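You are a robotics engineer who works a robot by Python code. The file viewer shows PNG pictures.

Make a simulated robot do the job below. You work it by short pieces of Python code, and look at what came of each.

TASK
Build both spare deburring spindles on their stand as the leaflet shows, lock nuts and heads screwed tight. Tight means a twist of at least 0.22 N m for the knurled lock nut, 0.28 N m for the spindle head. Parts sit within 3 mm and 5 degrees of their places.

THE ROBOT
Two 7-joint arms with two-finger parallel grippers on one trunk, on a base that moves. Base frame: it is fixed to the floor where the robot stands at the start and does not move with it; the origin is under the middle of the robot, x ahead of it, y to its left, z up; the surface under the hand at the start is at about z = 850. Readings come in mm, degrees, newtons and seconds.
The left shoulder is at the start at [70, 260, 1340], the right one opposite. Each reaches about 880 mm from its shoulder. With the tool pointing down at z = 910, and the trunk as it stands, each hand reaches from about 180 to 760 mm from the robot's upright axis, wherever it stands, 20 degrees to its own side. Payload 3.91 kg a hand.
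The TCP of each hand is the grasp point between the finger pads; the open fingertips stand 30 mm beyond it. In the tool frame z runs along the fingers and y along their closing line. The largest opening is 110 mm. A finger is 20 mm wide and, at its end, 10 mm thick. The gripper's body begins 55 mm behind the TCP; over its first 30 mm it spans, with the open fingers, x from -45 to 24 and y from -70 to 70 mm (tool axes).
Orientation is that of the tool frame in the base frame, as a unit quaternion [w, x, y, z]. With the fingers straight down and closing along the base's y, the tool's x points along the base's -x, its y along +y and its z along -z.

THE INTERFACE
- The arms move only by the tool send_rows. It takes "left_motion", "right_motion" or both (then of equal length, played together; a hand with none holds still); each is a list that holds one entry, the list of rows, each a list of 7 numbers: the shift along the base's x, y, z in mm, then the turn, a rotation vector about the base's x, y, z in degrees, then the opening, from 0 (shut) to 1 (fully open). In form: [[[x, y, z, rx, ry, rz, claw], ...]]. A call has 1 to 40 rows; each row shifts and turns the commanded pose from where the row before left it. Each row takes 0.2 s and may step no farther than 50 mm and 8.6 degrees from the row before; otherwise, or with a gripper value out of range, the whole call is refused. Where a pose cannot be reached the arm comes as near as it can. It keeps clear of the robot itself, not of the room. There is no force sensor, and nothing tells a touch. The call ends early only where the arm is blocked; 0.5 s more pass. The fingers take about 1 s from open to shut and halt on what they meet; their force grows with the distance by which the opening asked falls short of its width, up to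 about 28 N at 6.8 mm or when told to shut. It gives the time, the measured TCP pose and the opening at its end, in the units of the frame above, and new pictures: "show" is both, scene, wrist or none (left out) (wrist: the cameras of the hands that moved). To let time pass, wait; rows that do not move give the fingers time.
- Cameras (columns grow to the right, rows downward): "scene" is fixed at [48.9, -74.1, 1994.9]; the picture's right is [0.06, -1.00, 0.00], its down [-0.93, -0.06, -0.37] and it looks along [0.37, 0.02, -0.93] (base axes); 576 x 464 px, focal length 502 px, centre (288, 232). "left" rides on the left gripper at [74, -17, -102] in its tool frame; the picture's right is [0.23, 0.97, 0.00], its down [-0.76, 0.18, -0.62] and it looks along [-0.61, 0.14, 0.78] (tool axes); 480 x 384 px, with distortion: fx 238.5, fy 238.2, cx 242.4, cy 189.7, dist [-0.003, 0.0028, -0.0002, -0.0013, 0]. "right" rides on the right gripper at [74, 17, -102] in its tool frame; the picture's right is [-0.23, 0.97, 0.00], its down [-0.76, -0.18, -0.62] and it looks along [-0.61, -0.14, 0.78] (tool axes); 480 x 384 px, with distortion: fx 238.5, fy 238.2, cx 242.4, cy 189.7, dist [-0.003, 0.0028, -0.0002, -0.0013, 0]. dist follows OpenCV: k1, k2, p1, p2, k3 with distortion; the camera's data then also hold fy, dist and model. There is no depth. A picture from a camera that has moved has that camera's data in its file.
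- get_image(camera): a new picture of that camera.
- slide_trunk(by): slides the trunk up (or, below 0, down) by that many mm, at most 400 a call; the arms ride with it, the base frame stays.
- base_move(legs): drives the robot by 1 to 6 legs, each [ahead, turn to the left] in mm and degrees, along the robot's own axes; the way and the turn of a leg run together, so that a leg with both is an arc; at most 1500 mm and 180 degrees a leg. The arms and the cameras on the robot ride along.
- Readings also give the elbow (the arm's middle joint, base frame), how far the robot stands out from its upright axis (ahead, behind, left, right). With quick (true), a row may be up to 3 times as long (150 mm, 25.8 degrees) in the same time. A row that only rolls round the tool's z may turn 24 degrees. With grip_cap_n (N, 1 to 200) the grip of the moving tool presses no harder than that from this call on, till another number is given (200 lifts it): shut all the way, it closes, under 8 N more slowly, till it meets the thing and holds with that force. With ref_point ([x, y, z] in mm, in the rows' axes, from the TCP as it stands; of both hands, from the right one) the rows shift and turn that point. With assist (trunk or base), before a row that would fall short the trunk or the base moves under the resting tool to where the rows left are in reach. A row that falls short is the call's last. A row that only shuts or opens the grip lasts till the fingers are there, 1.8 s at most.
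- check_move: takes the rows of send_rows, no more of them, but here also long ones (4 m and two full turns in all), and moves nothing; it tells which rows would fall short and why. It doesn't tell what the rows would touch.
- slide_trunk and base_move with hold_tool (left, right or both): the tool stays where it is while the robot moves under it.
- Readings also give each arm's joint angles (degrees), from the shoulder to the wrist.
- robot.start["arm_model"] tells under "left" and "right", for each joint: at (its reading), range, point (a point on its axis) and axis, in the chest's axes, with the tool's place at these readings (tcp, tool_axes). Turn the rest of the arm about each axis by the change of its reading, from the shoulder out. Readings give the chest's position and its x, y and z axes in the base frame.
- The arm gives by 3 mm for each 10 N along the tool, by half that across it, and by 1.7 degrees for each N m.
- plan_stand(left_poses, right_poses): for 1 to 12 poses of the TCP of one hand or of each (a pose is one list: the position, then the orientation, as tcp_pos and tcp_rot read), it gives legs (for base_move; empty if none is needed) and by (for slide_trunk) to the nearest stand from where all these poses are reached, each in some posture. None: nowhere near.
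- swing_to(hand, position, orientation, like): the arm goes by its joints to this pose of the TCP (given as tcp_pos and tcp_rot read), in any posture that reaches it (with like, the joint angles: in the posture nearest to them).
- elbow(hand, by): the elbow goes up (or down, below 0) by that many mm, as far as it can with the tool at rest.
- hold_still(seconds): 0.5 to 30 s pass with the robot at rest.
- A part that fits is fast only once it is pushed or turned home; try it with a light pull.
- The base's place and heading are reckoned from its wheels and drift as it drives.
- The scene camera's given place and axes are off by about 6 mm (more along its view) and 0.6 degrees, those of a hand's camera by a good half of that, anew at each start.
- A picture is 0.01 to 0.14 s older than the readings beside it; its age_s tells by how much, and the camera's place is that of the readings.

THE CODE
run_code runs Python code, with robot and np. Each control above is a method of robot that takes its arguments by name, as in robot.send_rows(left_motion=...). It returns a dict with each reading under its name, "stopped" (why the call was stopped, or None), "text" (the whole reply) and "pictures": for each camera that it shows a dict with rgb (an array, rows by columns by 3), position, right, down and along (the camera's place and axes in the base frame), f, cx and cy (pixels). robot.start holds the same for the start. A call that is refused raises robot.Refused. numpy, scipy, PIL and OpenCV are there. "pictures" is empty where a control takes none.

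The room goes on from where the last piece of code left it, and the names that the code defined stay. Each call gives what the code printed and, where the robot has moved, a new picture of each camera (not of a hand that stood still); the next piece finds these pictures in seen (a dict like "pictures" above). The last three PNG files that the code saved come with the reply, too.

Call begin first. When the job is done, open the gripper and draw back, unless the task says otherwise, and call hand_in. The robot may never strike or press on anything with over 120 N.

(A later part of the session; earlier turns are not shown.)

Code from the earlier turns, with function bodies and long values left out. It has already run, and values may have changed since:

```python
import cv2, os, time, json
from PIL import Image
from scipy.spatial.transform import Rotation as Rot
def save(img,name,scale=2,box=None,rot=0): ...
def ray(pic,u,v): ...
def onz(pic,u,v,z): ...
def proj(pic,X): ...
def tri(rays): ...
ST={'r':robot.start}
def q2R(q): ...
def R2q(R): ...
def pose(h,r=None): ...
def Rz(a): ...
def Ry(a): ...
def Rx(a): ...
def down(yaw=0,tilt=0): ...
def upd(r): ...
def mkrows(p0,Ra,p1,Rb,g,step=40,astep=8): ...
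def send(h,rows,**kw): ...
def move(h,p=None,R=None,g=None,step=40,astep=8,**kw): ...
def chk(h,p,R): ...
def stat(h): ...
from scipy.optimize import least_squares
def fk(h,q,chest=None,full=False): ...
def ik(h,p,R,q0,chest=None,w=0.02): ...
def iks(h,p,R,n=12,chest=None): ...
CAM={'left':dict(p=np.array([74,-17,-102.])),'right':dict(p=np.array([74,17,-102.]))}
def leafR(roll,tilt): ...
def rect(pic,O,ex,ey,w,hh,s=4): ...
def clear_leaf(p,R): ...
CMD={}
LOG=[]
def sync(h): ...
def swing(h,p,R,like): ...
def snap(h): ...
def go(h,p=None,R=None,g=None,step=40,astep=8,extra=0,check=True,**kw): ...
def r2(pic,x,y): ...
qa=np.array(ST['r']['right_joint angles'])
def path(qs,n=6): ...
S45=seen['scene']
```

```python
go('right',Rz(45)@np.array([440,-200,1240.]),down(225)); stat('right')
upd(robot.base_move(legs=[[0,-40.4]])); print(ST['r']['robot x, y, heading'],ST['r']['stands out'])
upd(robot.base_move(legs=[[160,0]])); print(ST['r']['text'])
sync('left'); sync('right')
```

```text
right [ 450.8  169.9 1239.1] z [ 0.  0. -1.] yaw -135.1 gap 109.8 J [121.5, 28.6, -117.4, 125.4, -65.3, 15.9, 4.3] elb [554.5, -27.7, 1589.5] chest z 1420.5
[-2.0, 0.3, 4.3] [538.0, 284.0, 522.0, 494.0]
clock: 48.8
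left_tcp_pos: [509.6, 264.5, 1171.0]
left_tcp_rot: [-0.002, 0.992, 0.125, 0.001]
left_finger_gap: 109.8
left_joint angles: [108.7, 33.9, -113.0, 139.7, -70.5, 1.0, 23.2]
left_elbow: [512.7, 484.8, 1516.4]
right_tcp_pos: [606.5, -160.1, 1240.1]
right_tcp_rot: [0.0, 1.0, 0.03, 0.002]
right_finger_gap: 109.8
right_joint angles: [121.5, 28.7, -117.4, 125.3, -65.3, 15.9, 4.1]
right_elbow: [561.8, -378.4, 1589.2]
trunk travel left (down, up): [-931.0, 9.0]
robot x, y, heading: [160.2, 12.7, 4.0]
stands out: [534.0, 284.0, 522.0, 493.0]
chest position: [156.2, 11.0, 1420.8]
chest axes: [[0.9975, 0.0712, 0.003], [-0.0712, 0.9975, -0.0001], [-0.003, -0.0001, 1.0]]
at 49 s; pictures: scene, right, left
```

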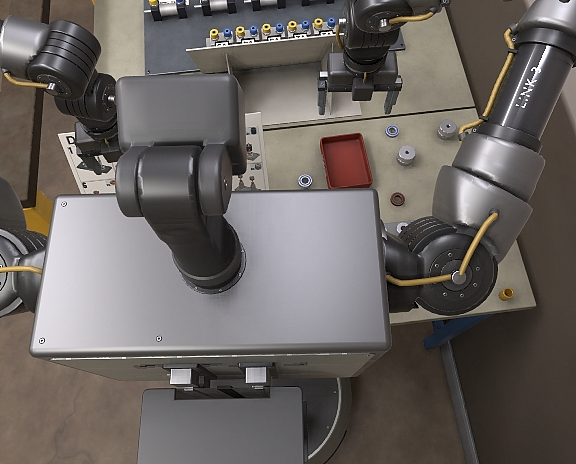

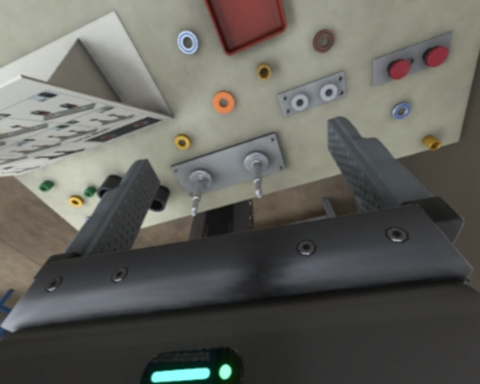

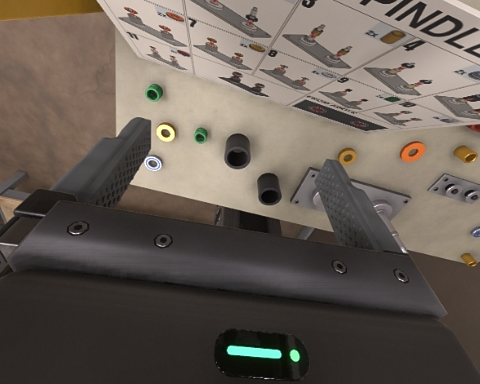

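```python
for uv in [(438,345),(466,462)]: print('skirting',onz(S45,*uv,0))
for uv in [(536,307),(475,107),(445,0)]: print('edge',onz(S45,*uv,850))
def wallc(p): return -0.161*p[0]+0.987*p[1]+680
upd(robot.slide_trunk(by=-80)); sync('left'); sync('right')
def stat(h):
    p,R=pose(h); e=ST['r'][h+'_elbow']
    print(h,p,'z',R[:,2].round(3),'yaw %.1f'%np.degrees(np.arctan2(-R[1,0],-R[0,0])),'gap',ST['r'][h+'_finger_gap'],'J',ST['r'][h+'_joint angles'],'elb-wall %.0f'%(wallc(e)-80),'cz',ST['r']['chest position'][2])
go('right',[680,-300,1060],down(180)); stat('right'); c0=snap('right')
go('right',[720,-350,990],down(180)); stat('right'); c1=snap('right')
save(c0['rgb'],'a.png',3,(0,0,480,270)); save(c1['rgb'],'b.png',3,(0,0,480,270))
```

```text
skirting [ 406.35 -642.52    0.  ]
skirting [  -7.68 -722.34    0.  ]
edge [ 355.16 -631.45  850.  ]
edge [ 905.12 -533.72  850.  ]
edge [1288.43 -473.63  850.  ]
right [ 679.1 -297.5 1060.5] z [ 0.  0. -1.] yaw -180.0 gap 109.8 J [109.6, 44.2, -125.9, 108.1, -64.8, 6.7, -25.0] elb-wall 50 cz 1343.1
right [ 721.8 -349.1  990.3] z [-0.  0. -1.] yaw -180.0 gap 109.8 J [98.5, 44.8, -125.3, 90.3, -60.6, 6.1, -40.7] elb-wall 47 cz 1341.7
at 53 s; pictures: scene, right, left, a.png, b.png
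```

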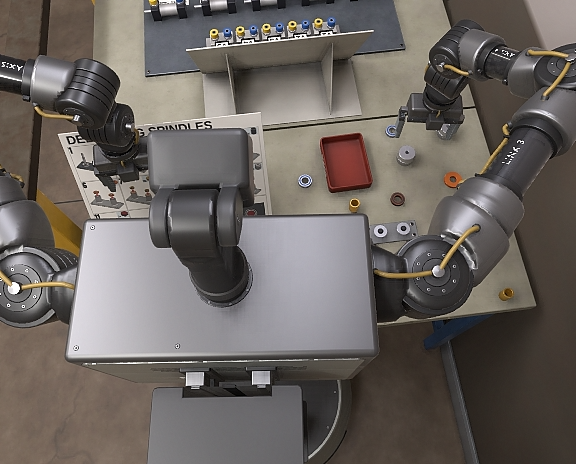

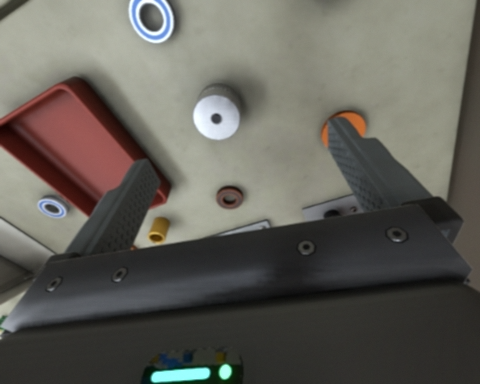

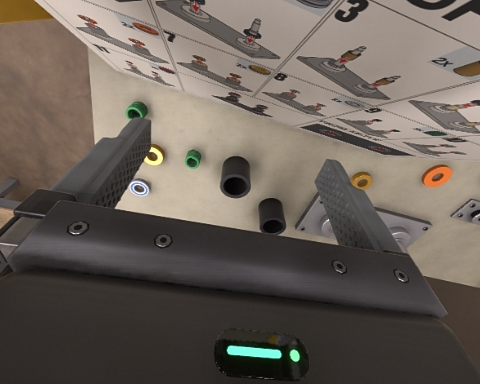

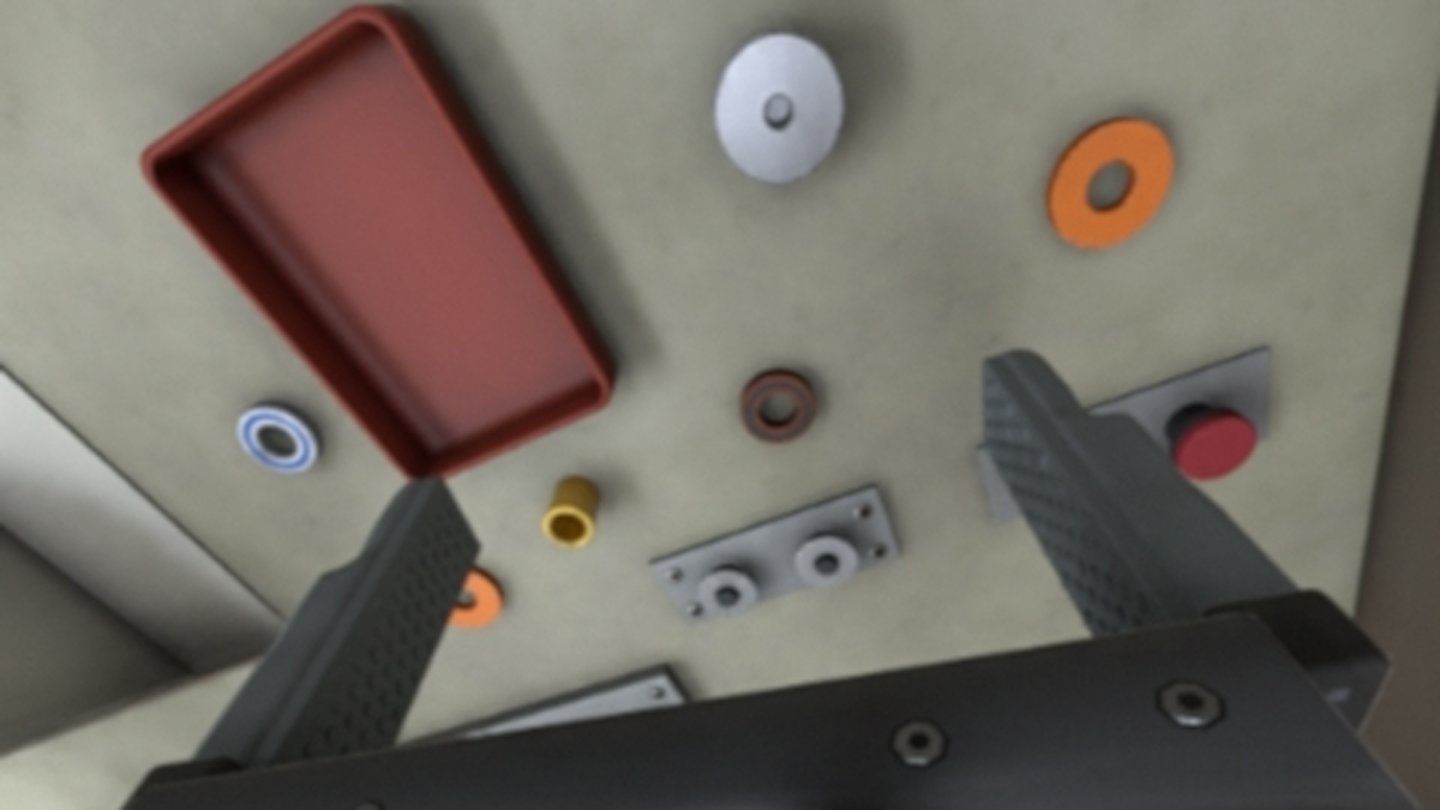

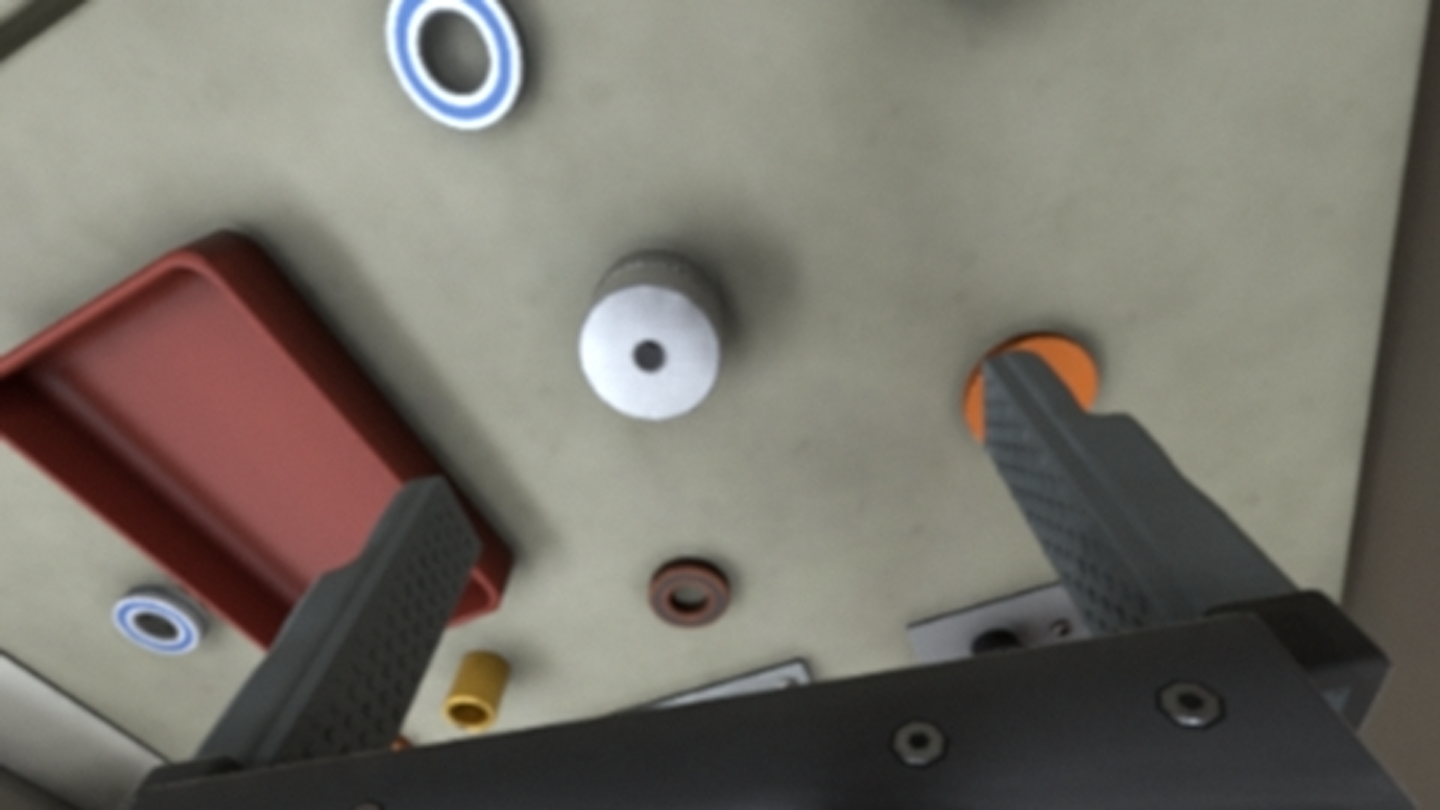

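```python
def yawof(R): return np.degrees(np.arctan2(-R[1,0],-R[0,0]))
YAW={'right':180.}
def goy(h,p=None,yaw=None,**kw):
    # tool down; yaw is tracked unwrapped
    y0=YAW[h]; y1=y0 if yaw is None else yaw
    p0=CMD[h][0]; p=p0 if p is None else np.array(p,float)
    n=int(max(1,np.ceil(abs(y1-y0)/150)))
    for i in range(1,n+1):
        r=go(h,p0+(p-p0)*i/n,down(y0+(y1-y0)*i/n),**kw); YAW[h]=y0+(y1-y0)*i/n
    return r
CAL=[c0,c1]
for p,y in [([730,-340,960],180),([730,-340,960],225),([730,-340,960],270),([720,-340,1040],270),([730,-340,1040],180),([730,-340,1040],90),([730,-340,960],90),([730,-340,960],45),([730,-340,960],0),([730,-340,1040],0),([730,-340,960],135),([700,-330,940],180)]:
    goy('right',p,y); pic=snap('right'); CAL.append(pic)
    Rc=pic['Rt']; camtcp=pic['position']-Rc@CAM['right']['p']
    print(y,'read-cmd',pic['tcp']-pic['cmd'][0],'cam-cmd',camtcp-pic['cmd'][0],'fk-cmd',fk('right',pic['q'])[0]-pic['cmd'][0],'elb %.0f'%(wallc(ST['r']['right_elbow'])-80),Rot.from_matrix(Rc@pic['cmd'][1].T).as_rotvec(degrees=True))
def mosaic(pics,name,cols=4,s=1,box=(0,0,480,270)):
    ims=[cv2.resize(p['rgb'][box[1]:box[3],box[0]:box[2]] if isinstance(p,dict) else p,None,fx=s,fy=s,interpolation=cv2.INTER_CUBIC) for p in pics]
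    while len(ims)%cols: ims.append(np.zeros_like(ims[0]))
    Image.fromarray(np.vstack([np.hstack(ims[i:i+cols]) for i in range(0,len(ims),cols)])).save(name)
mosaic(CAL[2:],'a.png',3)
```

```text
180 read-cmd [ 2.  -1.8 -0.7] cam-cmd [ 1.23 -3.05 -0.37] fk-cmd [ 1.54 -1.68 -0.66] elb 62 [ 0.11 -0.   -0.11]
225 read-cmd [-0.1  0.5  1. ] cam-cmd [ 0.24 -1.58  1.75] fk-cmd [ 0.1  -0.12  1.69] elb 62 [-0.04  0.11 -0.18]
270 read-cmd [ 0.3 -0.6 -0.3] cam-cmd [ 1.51 -1.1   0.45] fk-cmd [ 0.42 -0.34  1.11] elb 62 [0.   0.16 0.  ]
270 read-cmd [-0.5  0.7 -0.5] cam-cmd [ 0.55 -1.22 -0.17] fk-cmd [-0.6  -0.44  0.59] elb 46 [-0.08  0.08 -0.08]
180 read-cmd [0.8 0.7 0.4] cam-cmd [ 2.46 -1.2   0.5 ] fk-cmd [ 0.48 -1.12  1.17] elb 46 [ 0.    0.23 -0.23]
90 read-cmd [ 0.  -0.5  0.1] cam-cmd [1.1  0.83 0.37] fk-cmd [-0.75  0.57 -0.72] elb 41 [ 0.32 -0.16 -0.16]
90 read-cmd [ 0.1  0.2 -0.9] cam-cmd [-0.31 -1.28 -1.58] fk-cmd [ 0.53 -0.99 -2.07] elb 52 [ 0.32 -0.    0.16]
45 read-cmd [-0.6 -0.9 -0.7] cam-cmd [-0.02  0.08 -0.17] fk-cmd [-0.45 -0.32 -1.46] elb 50 [0.36 0.03 0.03]
0 read-cmd [-0.7 -0.1  0.7] cam-cmd [-0.23  1.26  0.48] fk-cmd [-0.63 -0.14  0.84] elb 46 [ 0.23 -0.11 -0.11]
0 read-cmd [-1.6 -1.3 -0.1] cam-cmd [-1.26 -2.45  0.96] fk-cmd [-2.1  -1.18  0.14] elb 42 [ 0.11 -0.23  0.11]
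135 read-cmd [-1.   1.1  0.7] cam-cmd [-0.67  2.31  0.97] fk-cmd [0.13 0.72 0.64] elb 61 [ 0.13  0.32 -0.18]
180 read-cmd [-1.9  1.2 -1. ] cam-cmd [-0.6   0.89  0.7 ] fk-cmd [-0.57  1.26 -1.22] elb 54 [-0.34  0.    0.  ]
at 75 s; pictures: scene, right, a.png
```

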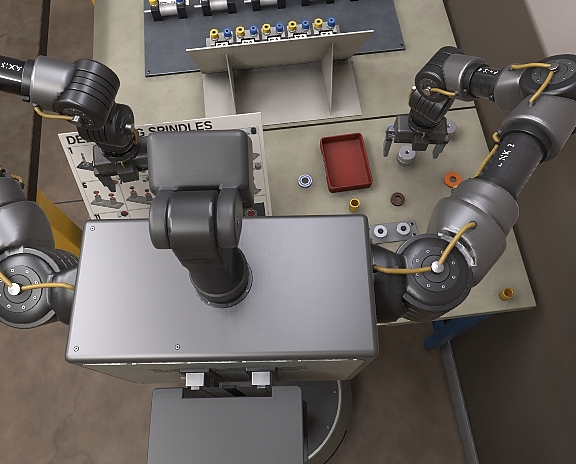

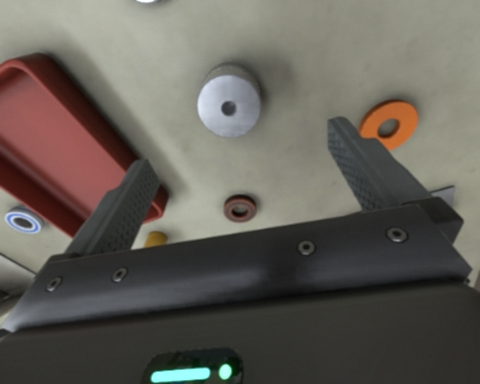

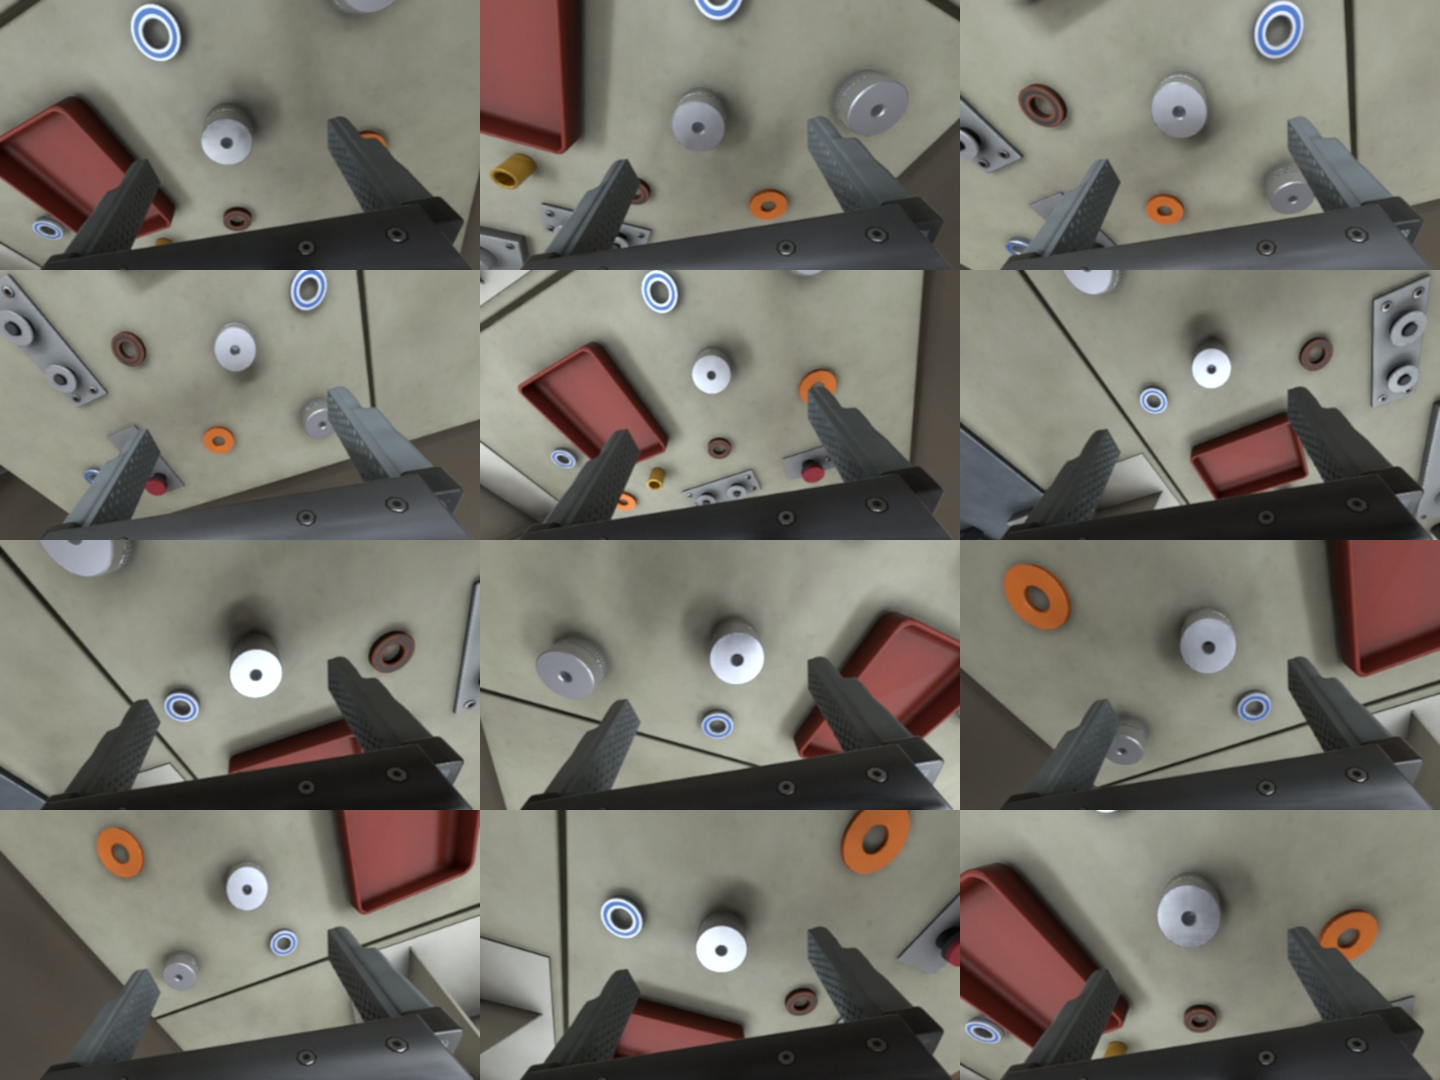

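```python
from scipy.ndimage import map_coordinates, gaussian_filter1d
def chan(rgb,k):
    f=rgb.astype(float)
    return {'gray':f.mean(2),'blue':f[...,2]-f[...,0],'orange':f[...,0]-f[...,2],'red':f[...,0]-f[...,1],'green':f[...,1]-(f[...,0]+f[...,2])/2,'b':f[...,2],'yellow':(f[...,0]+f[...,1])/2-f[...,2]}[k]
def circ_edges(pic,c,r,dr,pol,k,n=72,ex=None,ey=None,angs=None):
    img=chan(pic['rgb'],k); a=np.arange(n)*2*np.pi/n if angs is None else np.radians(angs)
    ex=np.array([1.,0,0]) if ex is None else ex; ey=np.array([0,1.,0]) if ey is None else ey
    rs=np.arange(max(0.3,r-dr),r+dr,0.05); U=np.cos(a)[:,None]*ex+np.sin(a)[:,None]*ey
    X=np.array(c)[None,None]+U[:,None,:]*rs[None,:,None]
    uv=proj(pic,X.reshape(-1,3)); pr=map_coordinates(img,[uv[:,1]+PO,uv[:,0]+PO],order=1,mode='nearest').reshape(len(a),-1)
    g=gaussian_filter1d(pr,7,axis=1,order=1,mode='nearest')/0.05
    g=np.abs(g) if pol==0 else g*pol
    j=g.argmax(1); s=g.max(1); uv=uv.reshape(len(a),-1,2)
    e=uv[np.arange(len(a)),j]
    ok=(j>1)&(j<len(rs)-2)&(e[:,0]>2)&(e[:,0]<pic['rgb'].shape[1]-3)&(e[:,1]>2)&(e[:,1]<pic['rgb'].shape[0]-3)
    return a,rs[j],s,ok,e
PO=0.0
def fitcirc(pic,c,r,pol,k,dr=3,fixr=False,it=4,ex=None,ey=None,angs=None,thr=0.3):
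    c=np.array(c,float); ex=np.array([1.,0,0]) if ex is None else ex; ey=np.array([0,1.,0]) if ey is None else ey
    for i in range(it):
        a,rr,s,ok,e=circ_edges(pic,c,r,dr if i<it-2 else min(dr,1.5),pol,k,ex=ex,ey=ey,angs=angs)
        if ok.sum()<8: return None
        ok=ok&(s>thr*np.percentile(s[ok],70))
        if ok.sum()<8: return None
        pts=np.c_[rr*np.cos(a),rr*np.sin(a)][ok]
        f=lambda x:np.linalg.norm(pts-x[:2],axis=1)-(r if fixr else x[2])
        x=least_squares(f,[0,0,r],loss='cauchy',f_scale=0.25).x
        res=f(x); c=c+x[0]*ex+x[1]*ey
        if not fixr: r=x[2]
    inl=np.abs(res)<0.5
    return dict(c=c,r=r,n=inl.sum()/len(a),rms=float(np.sqrt(np.mean(res[inl]**2))) if inl.any() else 9,e=e[ok][inl],uv=proj(pic,c)[0])
def T(pic,uv): return ray(pic,*uv)
print('headA',tri([T(CAL[2],(226,143)),T(CAL[4],(219,112)),T(CAL[8],(256,135)),T(CAL[10],(248,107))]))
print('bearB',tri([T(CAL[2],(156,32)),T(CAL[4],(319,30)),T(CAL[8],(181,167)),T(CAL[10],(294,167))]))
print('orB',tri([T(CAL[3],(288,205)),T(CAL[4],(205,209)),T(CAL[13],(389,127)),T(CAL[10],(77,57))]))
print('headB',tri([T(CAL[3],(398,111)),T(CAL[4],(333,199)),T(CAL[9],(85,137)),T(CAL[10],(162,211))]))
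print('rust',tri([T(CAL[2],(237,219)),T(CAL[4],(82,106)),T(CAL[8],(393,112)),T(CAL[13],(240,209))]))
print('bearA',tri([T(CAL[2],(47,230)),T(CAL[0],(93,146))]))
```

```text
headA (array([ 718.57, -329.14,  885.31]), [3.0456438352965725, 2.6109932058073406, 3.345114266227761, 2.728106621042512])
bearB (array([ 801.01, -297.97,  855.87]), [2.8062816331239246, 2.7180804725925705, 3.3638255215606456, 2.7617680336353794])
orB (array([ 660.35, -450.69,  851.9 ]), [1.4164220043576528, 1.2022919802516456, 2.702288672780269, 3.410975063725514])
headB (array([ 801.75, -439.06,  885.38]), [2.2373136518900427, 1.7100531994027746, 3.3846223254793277, 1.043134596267657])
rust (array([ 597.99, -305.56,  852.15]), [0.8381981866135401, 3.636513150354637, 3.2747640691298066, 3.1681476597298337])
bearA (array([644.95, -77.29, 865.4 ]), [0.7429549644417589, 0.7429549644417268])
at 75 s; pictures: none, as the robot has not moved
```

```python
LM={'headA':([718.6,-329.1,885.3],4.2,1,'gray'),'headB':([801.7,-439,885.3],4.2,1,'gray'),'bearB':([801,-298,858],12.3,-1,'blue'),'orB':([660.3,-450.7,854],19,-1,'orange'),'bearA':([641,-78,858],12.3,-1,'blue')}
def topview(pic,c,w=30,s=5):
    return rect(pic,np.array(c,float)+[w,w,0],np.array([0,-1.,0]),np.array([-1.,0,0]),2*w,2*w,s)
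def seek(pic,c,r,pol,k,w=8):
    # coarse search for a circle's centre
    img=chan(pic['rgb'],k); a=np.arange(32)*np.pi/16; U=np.c_[np.cos(a),np.sin(a),0*a]
    g=np.arange(-w,w+.1,0.5); D=np.array([[x,y,0] for x in g for y in g])
    def samp(rr):
        uv=proj(pic,(np.array(c)+D[:,None]+rr*U[None]).reshape(-1,3)); return map_coordinates(img,[uv[:,1],uv[:,0]],order=1,mode='nearest').reshape(len(D),-1)
    d=(samp(r+1.0)-samp(r-1.0))*pol
    sc=np.clip(d,-30,30).mean(1); i=sc.argmax(); return np.array(c)+D[i],sc[i]
OBS=[];ims=[]
for i,pic in enumerate(CAL):
    for nm,(c,r,pol,k) in LM.items():
        uv=proj(pic,c)[0]
        if not(10<uv[0]<470 and 10<uv[1]<240): continue
        c1_,sc=seek(pic,c,r,pol,k)
        f=fitcirc(pic,c1_,r,pol,k,dr=1.5)
        if f is None or sc<12: continue
        good=f['n']>0.8
        print(i,nm,f['c'],'r %.2f n %.2f rms %.2f sc %.0f'%(f['r'],f['n'],f['rms'],sc),good)
        if good: OBS.append((i,nm,f['uv']))
```

```text
0 headA [ 722.46 -325.05  885.3 ] r 5.10 n 1.00 rms 0.11 sc 25 True
0 orB [ 665.72 -447.36  854.  ] r 22.00 n 1.00 rms 0.14 sc 16 True
1 headA [ 720.06 -324.39  885.3 ] r 4.75 n 1.00 rms 0.10 sc 30 True
2 headA [ 718.81 -326.35  885.3 ] r 4.93 n 1.00 rms 0.13 sc 30 True
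3 headA [ 717.41 -326.3   885.3 ] r 4.83 n 0.79 rms 0.18 sc 30 False
3 headB [ 801.14 -434.42  885.3 ] r 4.19 n 0.79 rms 0.18 sc 29 False
3 orB [ 660.58 -449.6   854.  ] r 21.64 n 1.00 rms 0.22 sc 16 True
4 headA [ 715.92 -327.78  885.3 ] r 4.67 n 0.90 rms 0.26 sc 30 True
4 headB [ 799.67 -436.04  885.3 ] r 3.69 n 0.89 rms 0.22 sc 26 True
4 orB [ 658.96 -452.14  854.  ] r 21.81 n 0.96 rms 0.21 sc 16 True
5 headA [ 715.96 -326.41  885.3 ] r 4.83 n 0.96 rms 0.15 sc 30 True
5 headB [ 798.89 -433.64  885.3 ] r 3.74 n 0.81 rms 0.22 sc 29 True
5 orB [ 659.51 -448.7   854.  ] r 21.75 n 0.99 rms 0.19 sc 18 True
6 headA [ 722.99 -326.27  885.3 ] r 4.54 n 1.00 rms 0.15 sc 30 True
6 orB [ 667.45 -446.04  854.  ] r 21.61 n 0.69 rms 0.21 sc 13 False
7 headA [ 723.99 -330.66  885.3 ] r 4.74 n 1.00 rms 0.10 sc 30 True
8 headA [ 721.96 -330.96  885.3 ] r 4.85 n 1.00 rms 0.08 sc 30 True
9 headA [ 721.   -332.63  885.3 ] r 4.87 n 1.00 rms 0.06 sc 30 True
9 headB [ 804.52 -440.77  885.3 ] r 4.17 n 0.76 rms 0.26 sc 30 False
10 headA [ 717.94 -331.62  885.3 ] r 4.74 n 1.00 rms 0.20 sc 30 True
10 headB [ 800.38 -439.6   885.3 ] r 3.59 n 0.83 rms 0.20 sc 26 True
10 orB [ 661.47 -451.58  854.  ] r 22.33 n 0.47 rms 0.17 sc 15 False
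11 headA [ 717.26 -334.42  885.3 ] r 4.60 n 1.00 rms 0.15 sc 30 True
11 headB [ 800.06 -441.69  885.3 ] r 3.51 n 0.72 rms 0.18 sc 30 False
11 orB [ 661.36 -455.    854.  ] r 22.15 n 1.00 rms 0.16 sc 15 True
12 headA [ 722.66 -325.37  885.3 ] r 4.86 n 1.00 rms 0.07 sc 30 True
12 orB [ 665.59 -446.78  854.  ] r 22.34 n 0.64 rms 0.16 sc 14 False
13 headA [ 720.58 -324.07  885.3 ] r 4.94 n 1.00 rms 0.15 sc 30 True
13 orB [ 663.5  -447.21  854.  ] r 21.84 n 0.74 rms 0.17 sc 19 False
at 75 s; pictures: none, as the robot has not moved
```

```python
def grid(im,s,w,step=5):
    im=im.copy(); n=im.shape[0]
    for t in np.arange(0,2*w+.1,step):
        k=int(min(n-1,round(t*s))); L_=14 if (t-w)%10==0 else 7
        im[k,:L_]=255; im[:L_,k]=255; im[k,-L_:]=255; im[-L_:,k]=255
    cv2.drawMarker(im,(int(w*s),int(w*s)),(255,0,0),cv2.MARKER_CROSS,10,1)
    return im
ims=[grid(topview(CAL[i],LM[n][0],30,7),7,30) for i,n in [(2,'bearB'),(4,'bearB'),(12,'bearB'),(10,'orB'),(3,'headB'),(12,'headA')]]
mosaic(ims,'a.png',3)
def radial(pic,c,k,rmax=25):
    img=chan(pic['rgb'],k); a=np.arange(32)*np.pi/16; U=np.c_[np.cos(a),np.sin(a),0*a]; out=[]
    for rr in np.arange(0,rmax,1.):
        uv=proj(pic,np.array(c)+rr*U); out.append(np.median(map_coordinates(img,[uv[:,1],uv[:,0]],order=1)))
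    return np.array(out).round(0)
```

```text
at 75 s; pictures: a.png
```

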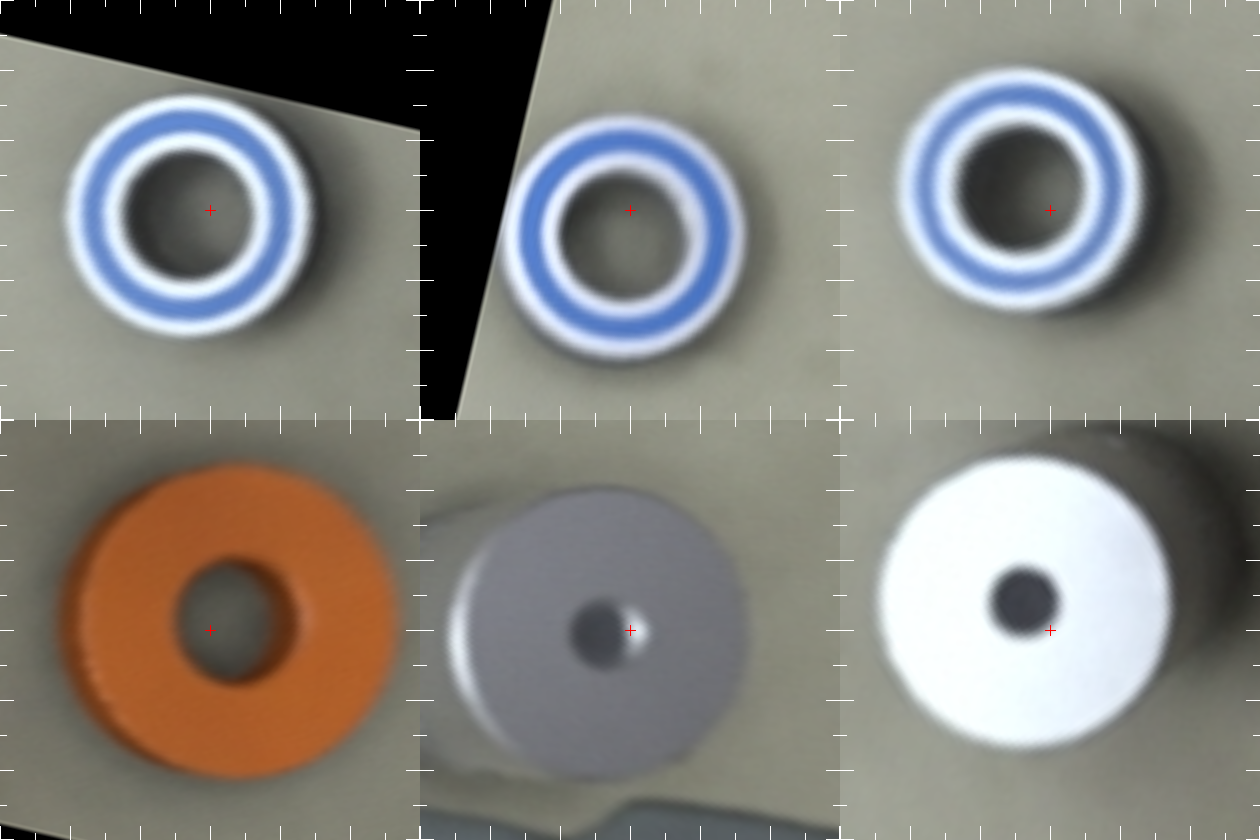

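```python
LM={'headA':([718.6,-329.1,885.3],4.8,1,'gray'),'bearB':([801,-298,858],15,-1,'blue'),'orB':([661.3,-450.7,853],22.3,-1,'orange'),'bearA':([641,-78,858],15,-1,'blue')}
OBS=[]
for i,pic in enumerate(CAL):
    for nm,(c,r,pol,k) in LM.items():
        uv=proj(pic,c)[0]
        if not(10<uv[0]<470 and 10<uv[1]<240): continue
        c1_,sc=seek(pic,c,r,pol,k,w=10)
        f=fitcirc(pic,c1_,r,pol,k,dr=2 if nm!='orB' else 3.5)
        if f is None or sc<10: continue
        good=f['n']>0.7 or (nm=='orB' and f['n']>0.45 and i!=6)
        if nm=='headA':
            f2=fitcirc(pic,f['c'],20.6,-1,'b',dr=1.5)
            print('    outer',f2['c']-f['c'],f2['r'],f2['n'])
            if f2['n']>0.7: f=f2
        print(i,nm,f['c'],'r %.2f n %.2f rms %.2f sc %.0f'%(f['r'],f['n'],f['rms'],sc),good)
        if good: OBS.append((i,nm,f['uv']))
def nomcam(h):
    ps=[p for p in LOG if p['hand']==h]
    M=np.mean([p['Rt'].T@np.c_[p['right'],p['down'],p['along']] for p in ps],0); U,_,Vt=np.linalg.svd(M)
    return U@Vt, np.mean([p['Rt'].T@(p['position']-p['tcp']) for p in ps],0)
print(nomcam('right'))
CAM['right']['R']=nomcam('right')[0]
def campose(pic,tp,tR,hp,hR):
    q=dict(pic); Rc=tR@hR; q['position']=tp+tR@hp; q['right'],q['down'],q['along']=Rc[:,0],Rc[:,1],Rc[:,2]; return q
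def src(pic,mode):
    h=pic['hand']
    if mode=='cmd': return pic['cmd']
    if mode=='read': return pic['tcp'],pic['Rt']
    if mode=='cam':
        Rc=np.c_[pic['right0'],pic['down0'],pic['along0']] if 'right0' in pic else np.c_[pic['right'],pic['down'],pic['along']]
        U,_,Vt=np.linalg.svd(Rc); R=U@Vt@CAM[h]['R'].T; return pic.get('position0',pic['position'])-R@CAM[h]['p'],R
    if mode=='fk': return fk(h,pic['q'],pic['chest'])
def bundle(pics,obs,X0,mode,h='right',sp=0.7,sa=0.15,spx=0.25):
    names=list(X0); base=[src(p,mode) for p in pics]; n=len(pics)
    def unpack(x):
        hp=CAM[h]['p']+x[:3]; hR=Rot.from_rotvec(np.radians(x[3:6])).as_matrix()@CAM[h]['R']
        X={k:x[6+3*i:9+3*i] for i,k in enumerate(names)}; d=x[6+3*len(names):].reshape(n,6); return hp,hR,X,d
    def f(x):
        hp,hR,X,d=unpack(x)
        cs=[campose(p,b[0]+e[:3],Rot.from_rotvec(np.radians(e[3:])).as_matrix()@b[1],hp,hR) for p,b,e in zip(pics,base,d)]
        r=[(proj(cs[i],X[nm])[0]-uv)/spx for i,nm,uv in obs]
        return np.r_[np.ravel(r),(d[:,:3]/sp).ravel(),(d[:,3:]/sa).ravel(),x[:3]/4,x[3:6]/0.5]
    x0=np.r_[np.zeros(6),np.ravel([X0[k] for k in names]),np.zeros(6*n)]
    s=least_squares(f,x0,loss='soft_l1',f_scale=2); hp,hR,X,d=unpack(s.x)
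    C=np.linalg.inv(s.jac.T@s.jac)
    print(mode,'cost %.1f'%s.cost,'he',s.x[:6],'sd',np.sqrt(np.diag(C))[:6],'px rms %.2f'%(spx*np.sqrt(np.mean(s.fun[:2*len(obs)]**2))),'pose rms',d.std(0))
    return hp,hR,X,d
for mode in ['cmd','read','cam','fk']:
    out=bundle(CAL,OBS,{k:v[0] for k,v in LM.items()},mode); print(out[2])
```

```text
outer [-0.28 -0.24  0.  ] 20.55366019187807 0.9861111111111112
0 headA [ 722.19 -325.29  885.3 ] r 20.55 n 0.99 rms 0.19 sc 30 True
0 orB [ 665.65 -446.9   853.  ] r 22.62 n 0.78 rms 0.28 sc 30 True
0 bearA [642.   -68.24 858.  ] r 16.04 n 0.83 rms 0.27 sc 23 True
    outer [ 0.01 -0.16  0.  ] 20.57855321720678 1.0
1 headA [ 720.07 -324.54  885.3 ] r 20.58 n 1.00 rms 0.15 sc 30 True
1 bearB [ 801.36 -292.82  858.  ] r 15.13 n 0.72 rms 0.09 sc 22 True
1 orB [ 662.32 -446.26  853.  ] r 22.97 n 0.44 rms 0.24 sc 17 False
1 bearA [639.42 -66.4  858.  ] r 16.17 n 0.68 rms 0.31 sc 19 False
    outer [-0.02 -0.02  0.  ] 20.56044628286966 1.0
2 headA [ 718.79 -326.37  885.3 ] r 20.56 n 1.00 rms 0.18 sc 30 True
2 bearB [ 800.3  -294.62  858.  ] r 15.17 n 1.00 rms 0.07 sc 30 True
2 bearA [637.69 -66.94 858.  ] r 16.27 n 0.65 rms 0.30 sc 20 False
    outer [ 0.06 -0.24  0.  ] 20.543834747915252 0.6666666666666666
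3 headA [ 717.42 -326.29  885.3 ] r 4.81 n 0.81 rms 0.20 sc 30 True
3 orB [ 659.64 -449.35  853.  ] r 22.56 n 0.83 rms 0.25 sc 28 True
    outer [ 0.06 -0.59  0.  ] 20.75836755219633 0.8611111111111112
4 headA [ 715.99 -328.33  885.3 ] r 20.76 n 0.86 rms 0.20 sc 30 True
4 bearB [ 797.54 -297.11  858.  ] r 15.09 n 1.00 rms 0.09 sc 30 True
4 orB [ 657.91 -452.25  853.  ] r 22.80 n 0.78 rms 0.21 sc 29 True
    outer [ 0.06 -0.47  0.  ] 20.56176460168479 1.0
5 headA [ 716.02 -326.88  885.3 ] r 20.56 n 1.00 rms 0.17 sc 30 True
5 bearB [ 797.2  -295.85  858.  ] r 15.17 n 0.83 rms 0.15 sc 28 True
5 orB [ 659.49 -448.11  853.  ] r 22.58 n 0.81 rms 0.28 sc 30 True
    outer [ 0.09 -0.18  0.  ] 20.541301480949993 1.0
6 headA [ 723.08 -326.45  885.3 ] r 20.54 n 1.00 rms 0.18 sc 30 True
6 bearB [ 803.75 -295.06  858.  ] r 15.02 n 1.00 rms 0.11 sc 30 True
6 orB [ 665.99 -447.39  853.  ] r 22.59 n 0.61 rms 0.27 sc 22 False
6 bearA [643.36 -70.42 858.  ] r 16.31 n 0.76 rms 0.28 sc 21 True
    outer [0.02 0.06 0.  ] 20.54977688560171 1.0
7 headA [ 724.01 -330.61  885.3 ] r 20.55 n 1.00 rms 0.14 sc 30 True
7 bearB [ 805.41 -298.83  858.  ] r 15.75 n 1.00 rms 0.22 sc 29 True
    outer [-0.03 -0.04  0.  ] 20.60544748245482 1.0
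8 headA [ 721.94 -331.01  885.3 ] r 20.61 n 1.00 rms 0.10 sc 30 True
8 bearB [ 803.88 -299.04  858.  ] r 15.45 n 0.99 rms 0.19 sc 30 True
    outer [-0.   -0.11  0.  ] 20.595771211977954 1.0
9 headA [ 720.99 -332.74  885.3 ] r 20.60 n 1.00 rms 0.11 sc 30 True
9 bearB [ 802.99 -301.29  858.  ] r 15.59 n 1.00 rms 0.19 sc 30 True
    outer [-0.07 -0.35  0.  ] 20.520788848976437 0.9583333333333334
10 headA [ 717.87 -331.98  885.3 ] r 20.52 n 0.96 rms 0.14 sc 30 True
10 bearB [ 799.83 -300.81  858.  ] r 15.42 n 1.00 rms 0.15 sc 30 True
10 orB [ 661.56 -454.39  853.  ] r 23.27 n 0.68 rms 0.20 sc 30 True
    outer [ 0.04 -0.19  0.  ] 20.541708608395606 1.0
11 headA [ 717.31 -334.62  885.3 ] r 20.54 n 1.00 rms 0.16 sc 30 True
11 bearB [ 798.75 -303.57  858.  ] r 15.69 n 1.00 rms 0.21 sc 30 True
11 orB [ 661.38 -456.27  853.  ] r 22.68 n 0.82 rms 0.27 sc 30 True
    outer [ 0.04 -0.09  0.  ] 20.646398339135203 1.0
12 headA [ 722.69 -325.46  885.3 ] r 20.65 n 1.00 rms 0.09 sc 30 True
12 bearB [ 804.16 -293.4   858.  ] r 15.18 n 1.00 rms 0.11 sc 30 True
12 orB [ 664.97 -447.48  853.  ] r 22.75 n 0.60 rms 0.12 sc 24 True
    outer [ 0.02 -0.17  0.  ] 20.561072051134396 0.9444444444444444
13 headA [ 720.6  -324.24  885.3 ] r 20.56 n 0.94 rms 0.15 sc 30 True
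13 orB [ 662.57 -447.18  853.  ] r 22.48 n 0.71 rms 0.13 sc 24 True
13 bearA [639.88 -65.04 858.  ] r 16.00 n 0.65 rms 0.26 sc 14 False
(array([[-0.23, -0.76, -0.61],
       [ 0.97, -0.18, -0.14],
       [ 0.  , -0.62,  0.78]]), array([  73.78,   17.58, -102.41]))
cmd cost 22.5 he [-2.46  3.03  0.41 -0.1  -0.24 -0.11] sd [0.75 0.68 4.01 0.11 0.15 0.43] px rms 0.07 pose rms [0.91 0.58 0.36 0.05 0.05 0.07]
{'headA': array([ 719.14, -329.13,  889.38]), 'bearB': array([ 798.4 , -298.45,  863.86]), 'orB': array([ 664.6 , -447.36,  860.51]), 'bearA': array([639.67, -77.8 , 862.53])}
read cost 11.2 he [-2.38  3.84  0.29 -0.1  -0.15  0.16] sd [0.74 0.67 4.   0.11 0.14 0.42] px rms 0.06 pose rms [0.36 0.52 0.27 0.06 0.03 0.04]
{'headA': array([ 718.79, -328.79,  887.91]), 'bearB': array([ 798.79, -298.29,  862.26]), 'orB': array([ 663.19, -447.34,  859.17]), 'bearA': array([640.95, -76.12, 862.24])}
cam cost 18.8 he [-2.27  3.7   0.74 -0.04 -0.15  0.41] sd [0.74 0.71 4.02 0.11 0.15 0.45] px rms 0.07 pose rms [0.61 0.76 0.27 0.07 0.06 0.03]
{'headA': array([ 719.54, -329.27,  888.49]), 'bearB': array([ 799.36, -299.26,  863.08]), 'orB': array([ 663.5 , -447.41,  859.65]), 'bearA': array([642.6 , -75.83, 862.09])}
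fk cost 11.9 he [-2.6   4.33  0.31 -0.   -0.11  0.35] sd [0.75 0.69 4.   0.11 0.14 0.44] px rms 0.07 pose rms [0.43 0.34 0.41 0.05 0.03 0.05]
{'headA': array([ 718.89, -329.11,  887.49]), 'bearB': array([ 799.25, -298.73,  861.49]), 'orB': array([ 662.68, -448.13,  858.3 ]), 'bearA': array([639.89, -71.27, 858.76])}
at 75 s; pictures: none, as the robot has not moved
```

```python
n0=len(CAL)
for p,R in [([730,-320,985],Ry(-25)@down(180)),([740,-320,985],Ry(22)@down(180)),([740,-320,985],Rx(22)@down(180)),([740,-320,985],Rx(22)@down(90)),([740,-320,985],Ry(-25)@down(90)),([740,-320,985],Ry(-25)@down(0))]:
    try:
        go('right',p,R); CAL.append(snap('right')); stat('right')
    except RuntimeError as e: print(e)
go('right',[720,-320,990],down(90)); go('right',[720,-320,990],down(180)); YAW['right']=180
FG=[]
for g in (1,0.7,0.4,0.2,0):
    go('right',g=g); FG.append(snap('right')); print(g,FG[-1]['gap'])
go('right',g=1)
mosaic(CAL[n0:],'a.png',3)
mosaic(FG,'b.png',2,2.2,(100,90,400,260))
```

```text
right [ 729.3 -318.7  986.5] z [ 0.42  0.   -0.91] yaw 179.8 gap 109.8 J [95.1, 51.5, -123.0, 108.9, -47.3, -27.1, -35.0] elb-wall 20 cz 1339.3
right [ 739.  -319.9  985.5] z [-0.38  0.   -0.93] yaw -179.9 gap 109.8 J [91.9, 23.1, -133.3, 54.4, -74.8, 38.5, -58.3] elb-wall 160 cz 1347.5
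right [ 739.1 -319.8  985.1] z [-0.    0.37 -0.93] yaw -179.9 gap 109.8 J [89.4, 50.2, -114.0, 82.1, -51.9, 20.1, -50.5] elb-wall 25 cz 1348.1
right [ 738.9 -320.2  984.7] z [-0.01  0.38 -0.93] yaw 90.1 gap 109.8 J [81.2, 51.2, -98.0, 79.7, -62.5, 15.9, 33.9] elb-wall 22 cz 1345.0
right [ 738.5 -319.2  984.9] z [ 0.42 -0.   -0.91] yaw 89.9 gap 109.8 J [80.6, 54.0, -100.9, 105.2, -57.1, -29.8, 48.8] elb-wall 10 cz 1347.7
right [ 738.6 -319.1  984.2] z [ 0.42 -0.   -0.91] yaw -0.1 gap 109.8 J [74.4, 54.7, -90.5, 104.8, -62.3, -31.3, 136.9] elb-wall 9 cz 1344.4
1 109.8
0.7 76.9
0.4 44.0
0.2 22.3
0 0.0
at 98 s; pictures: scene, right, a.png, b.png
```

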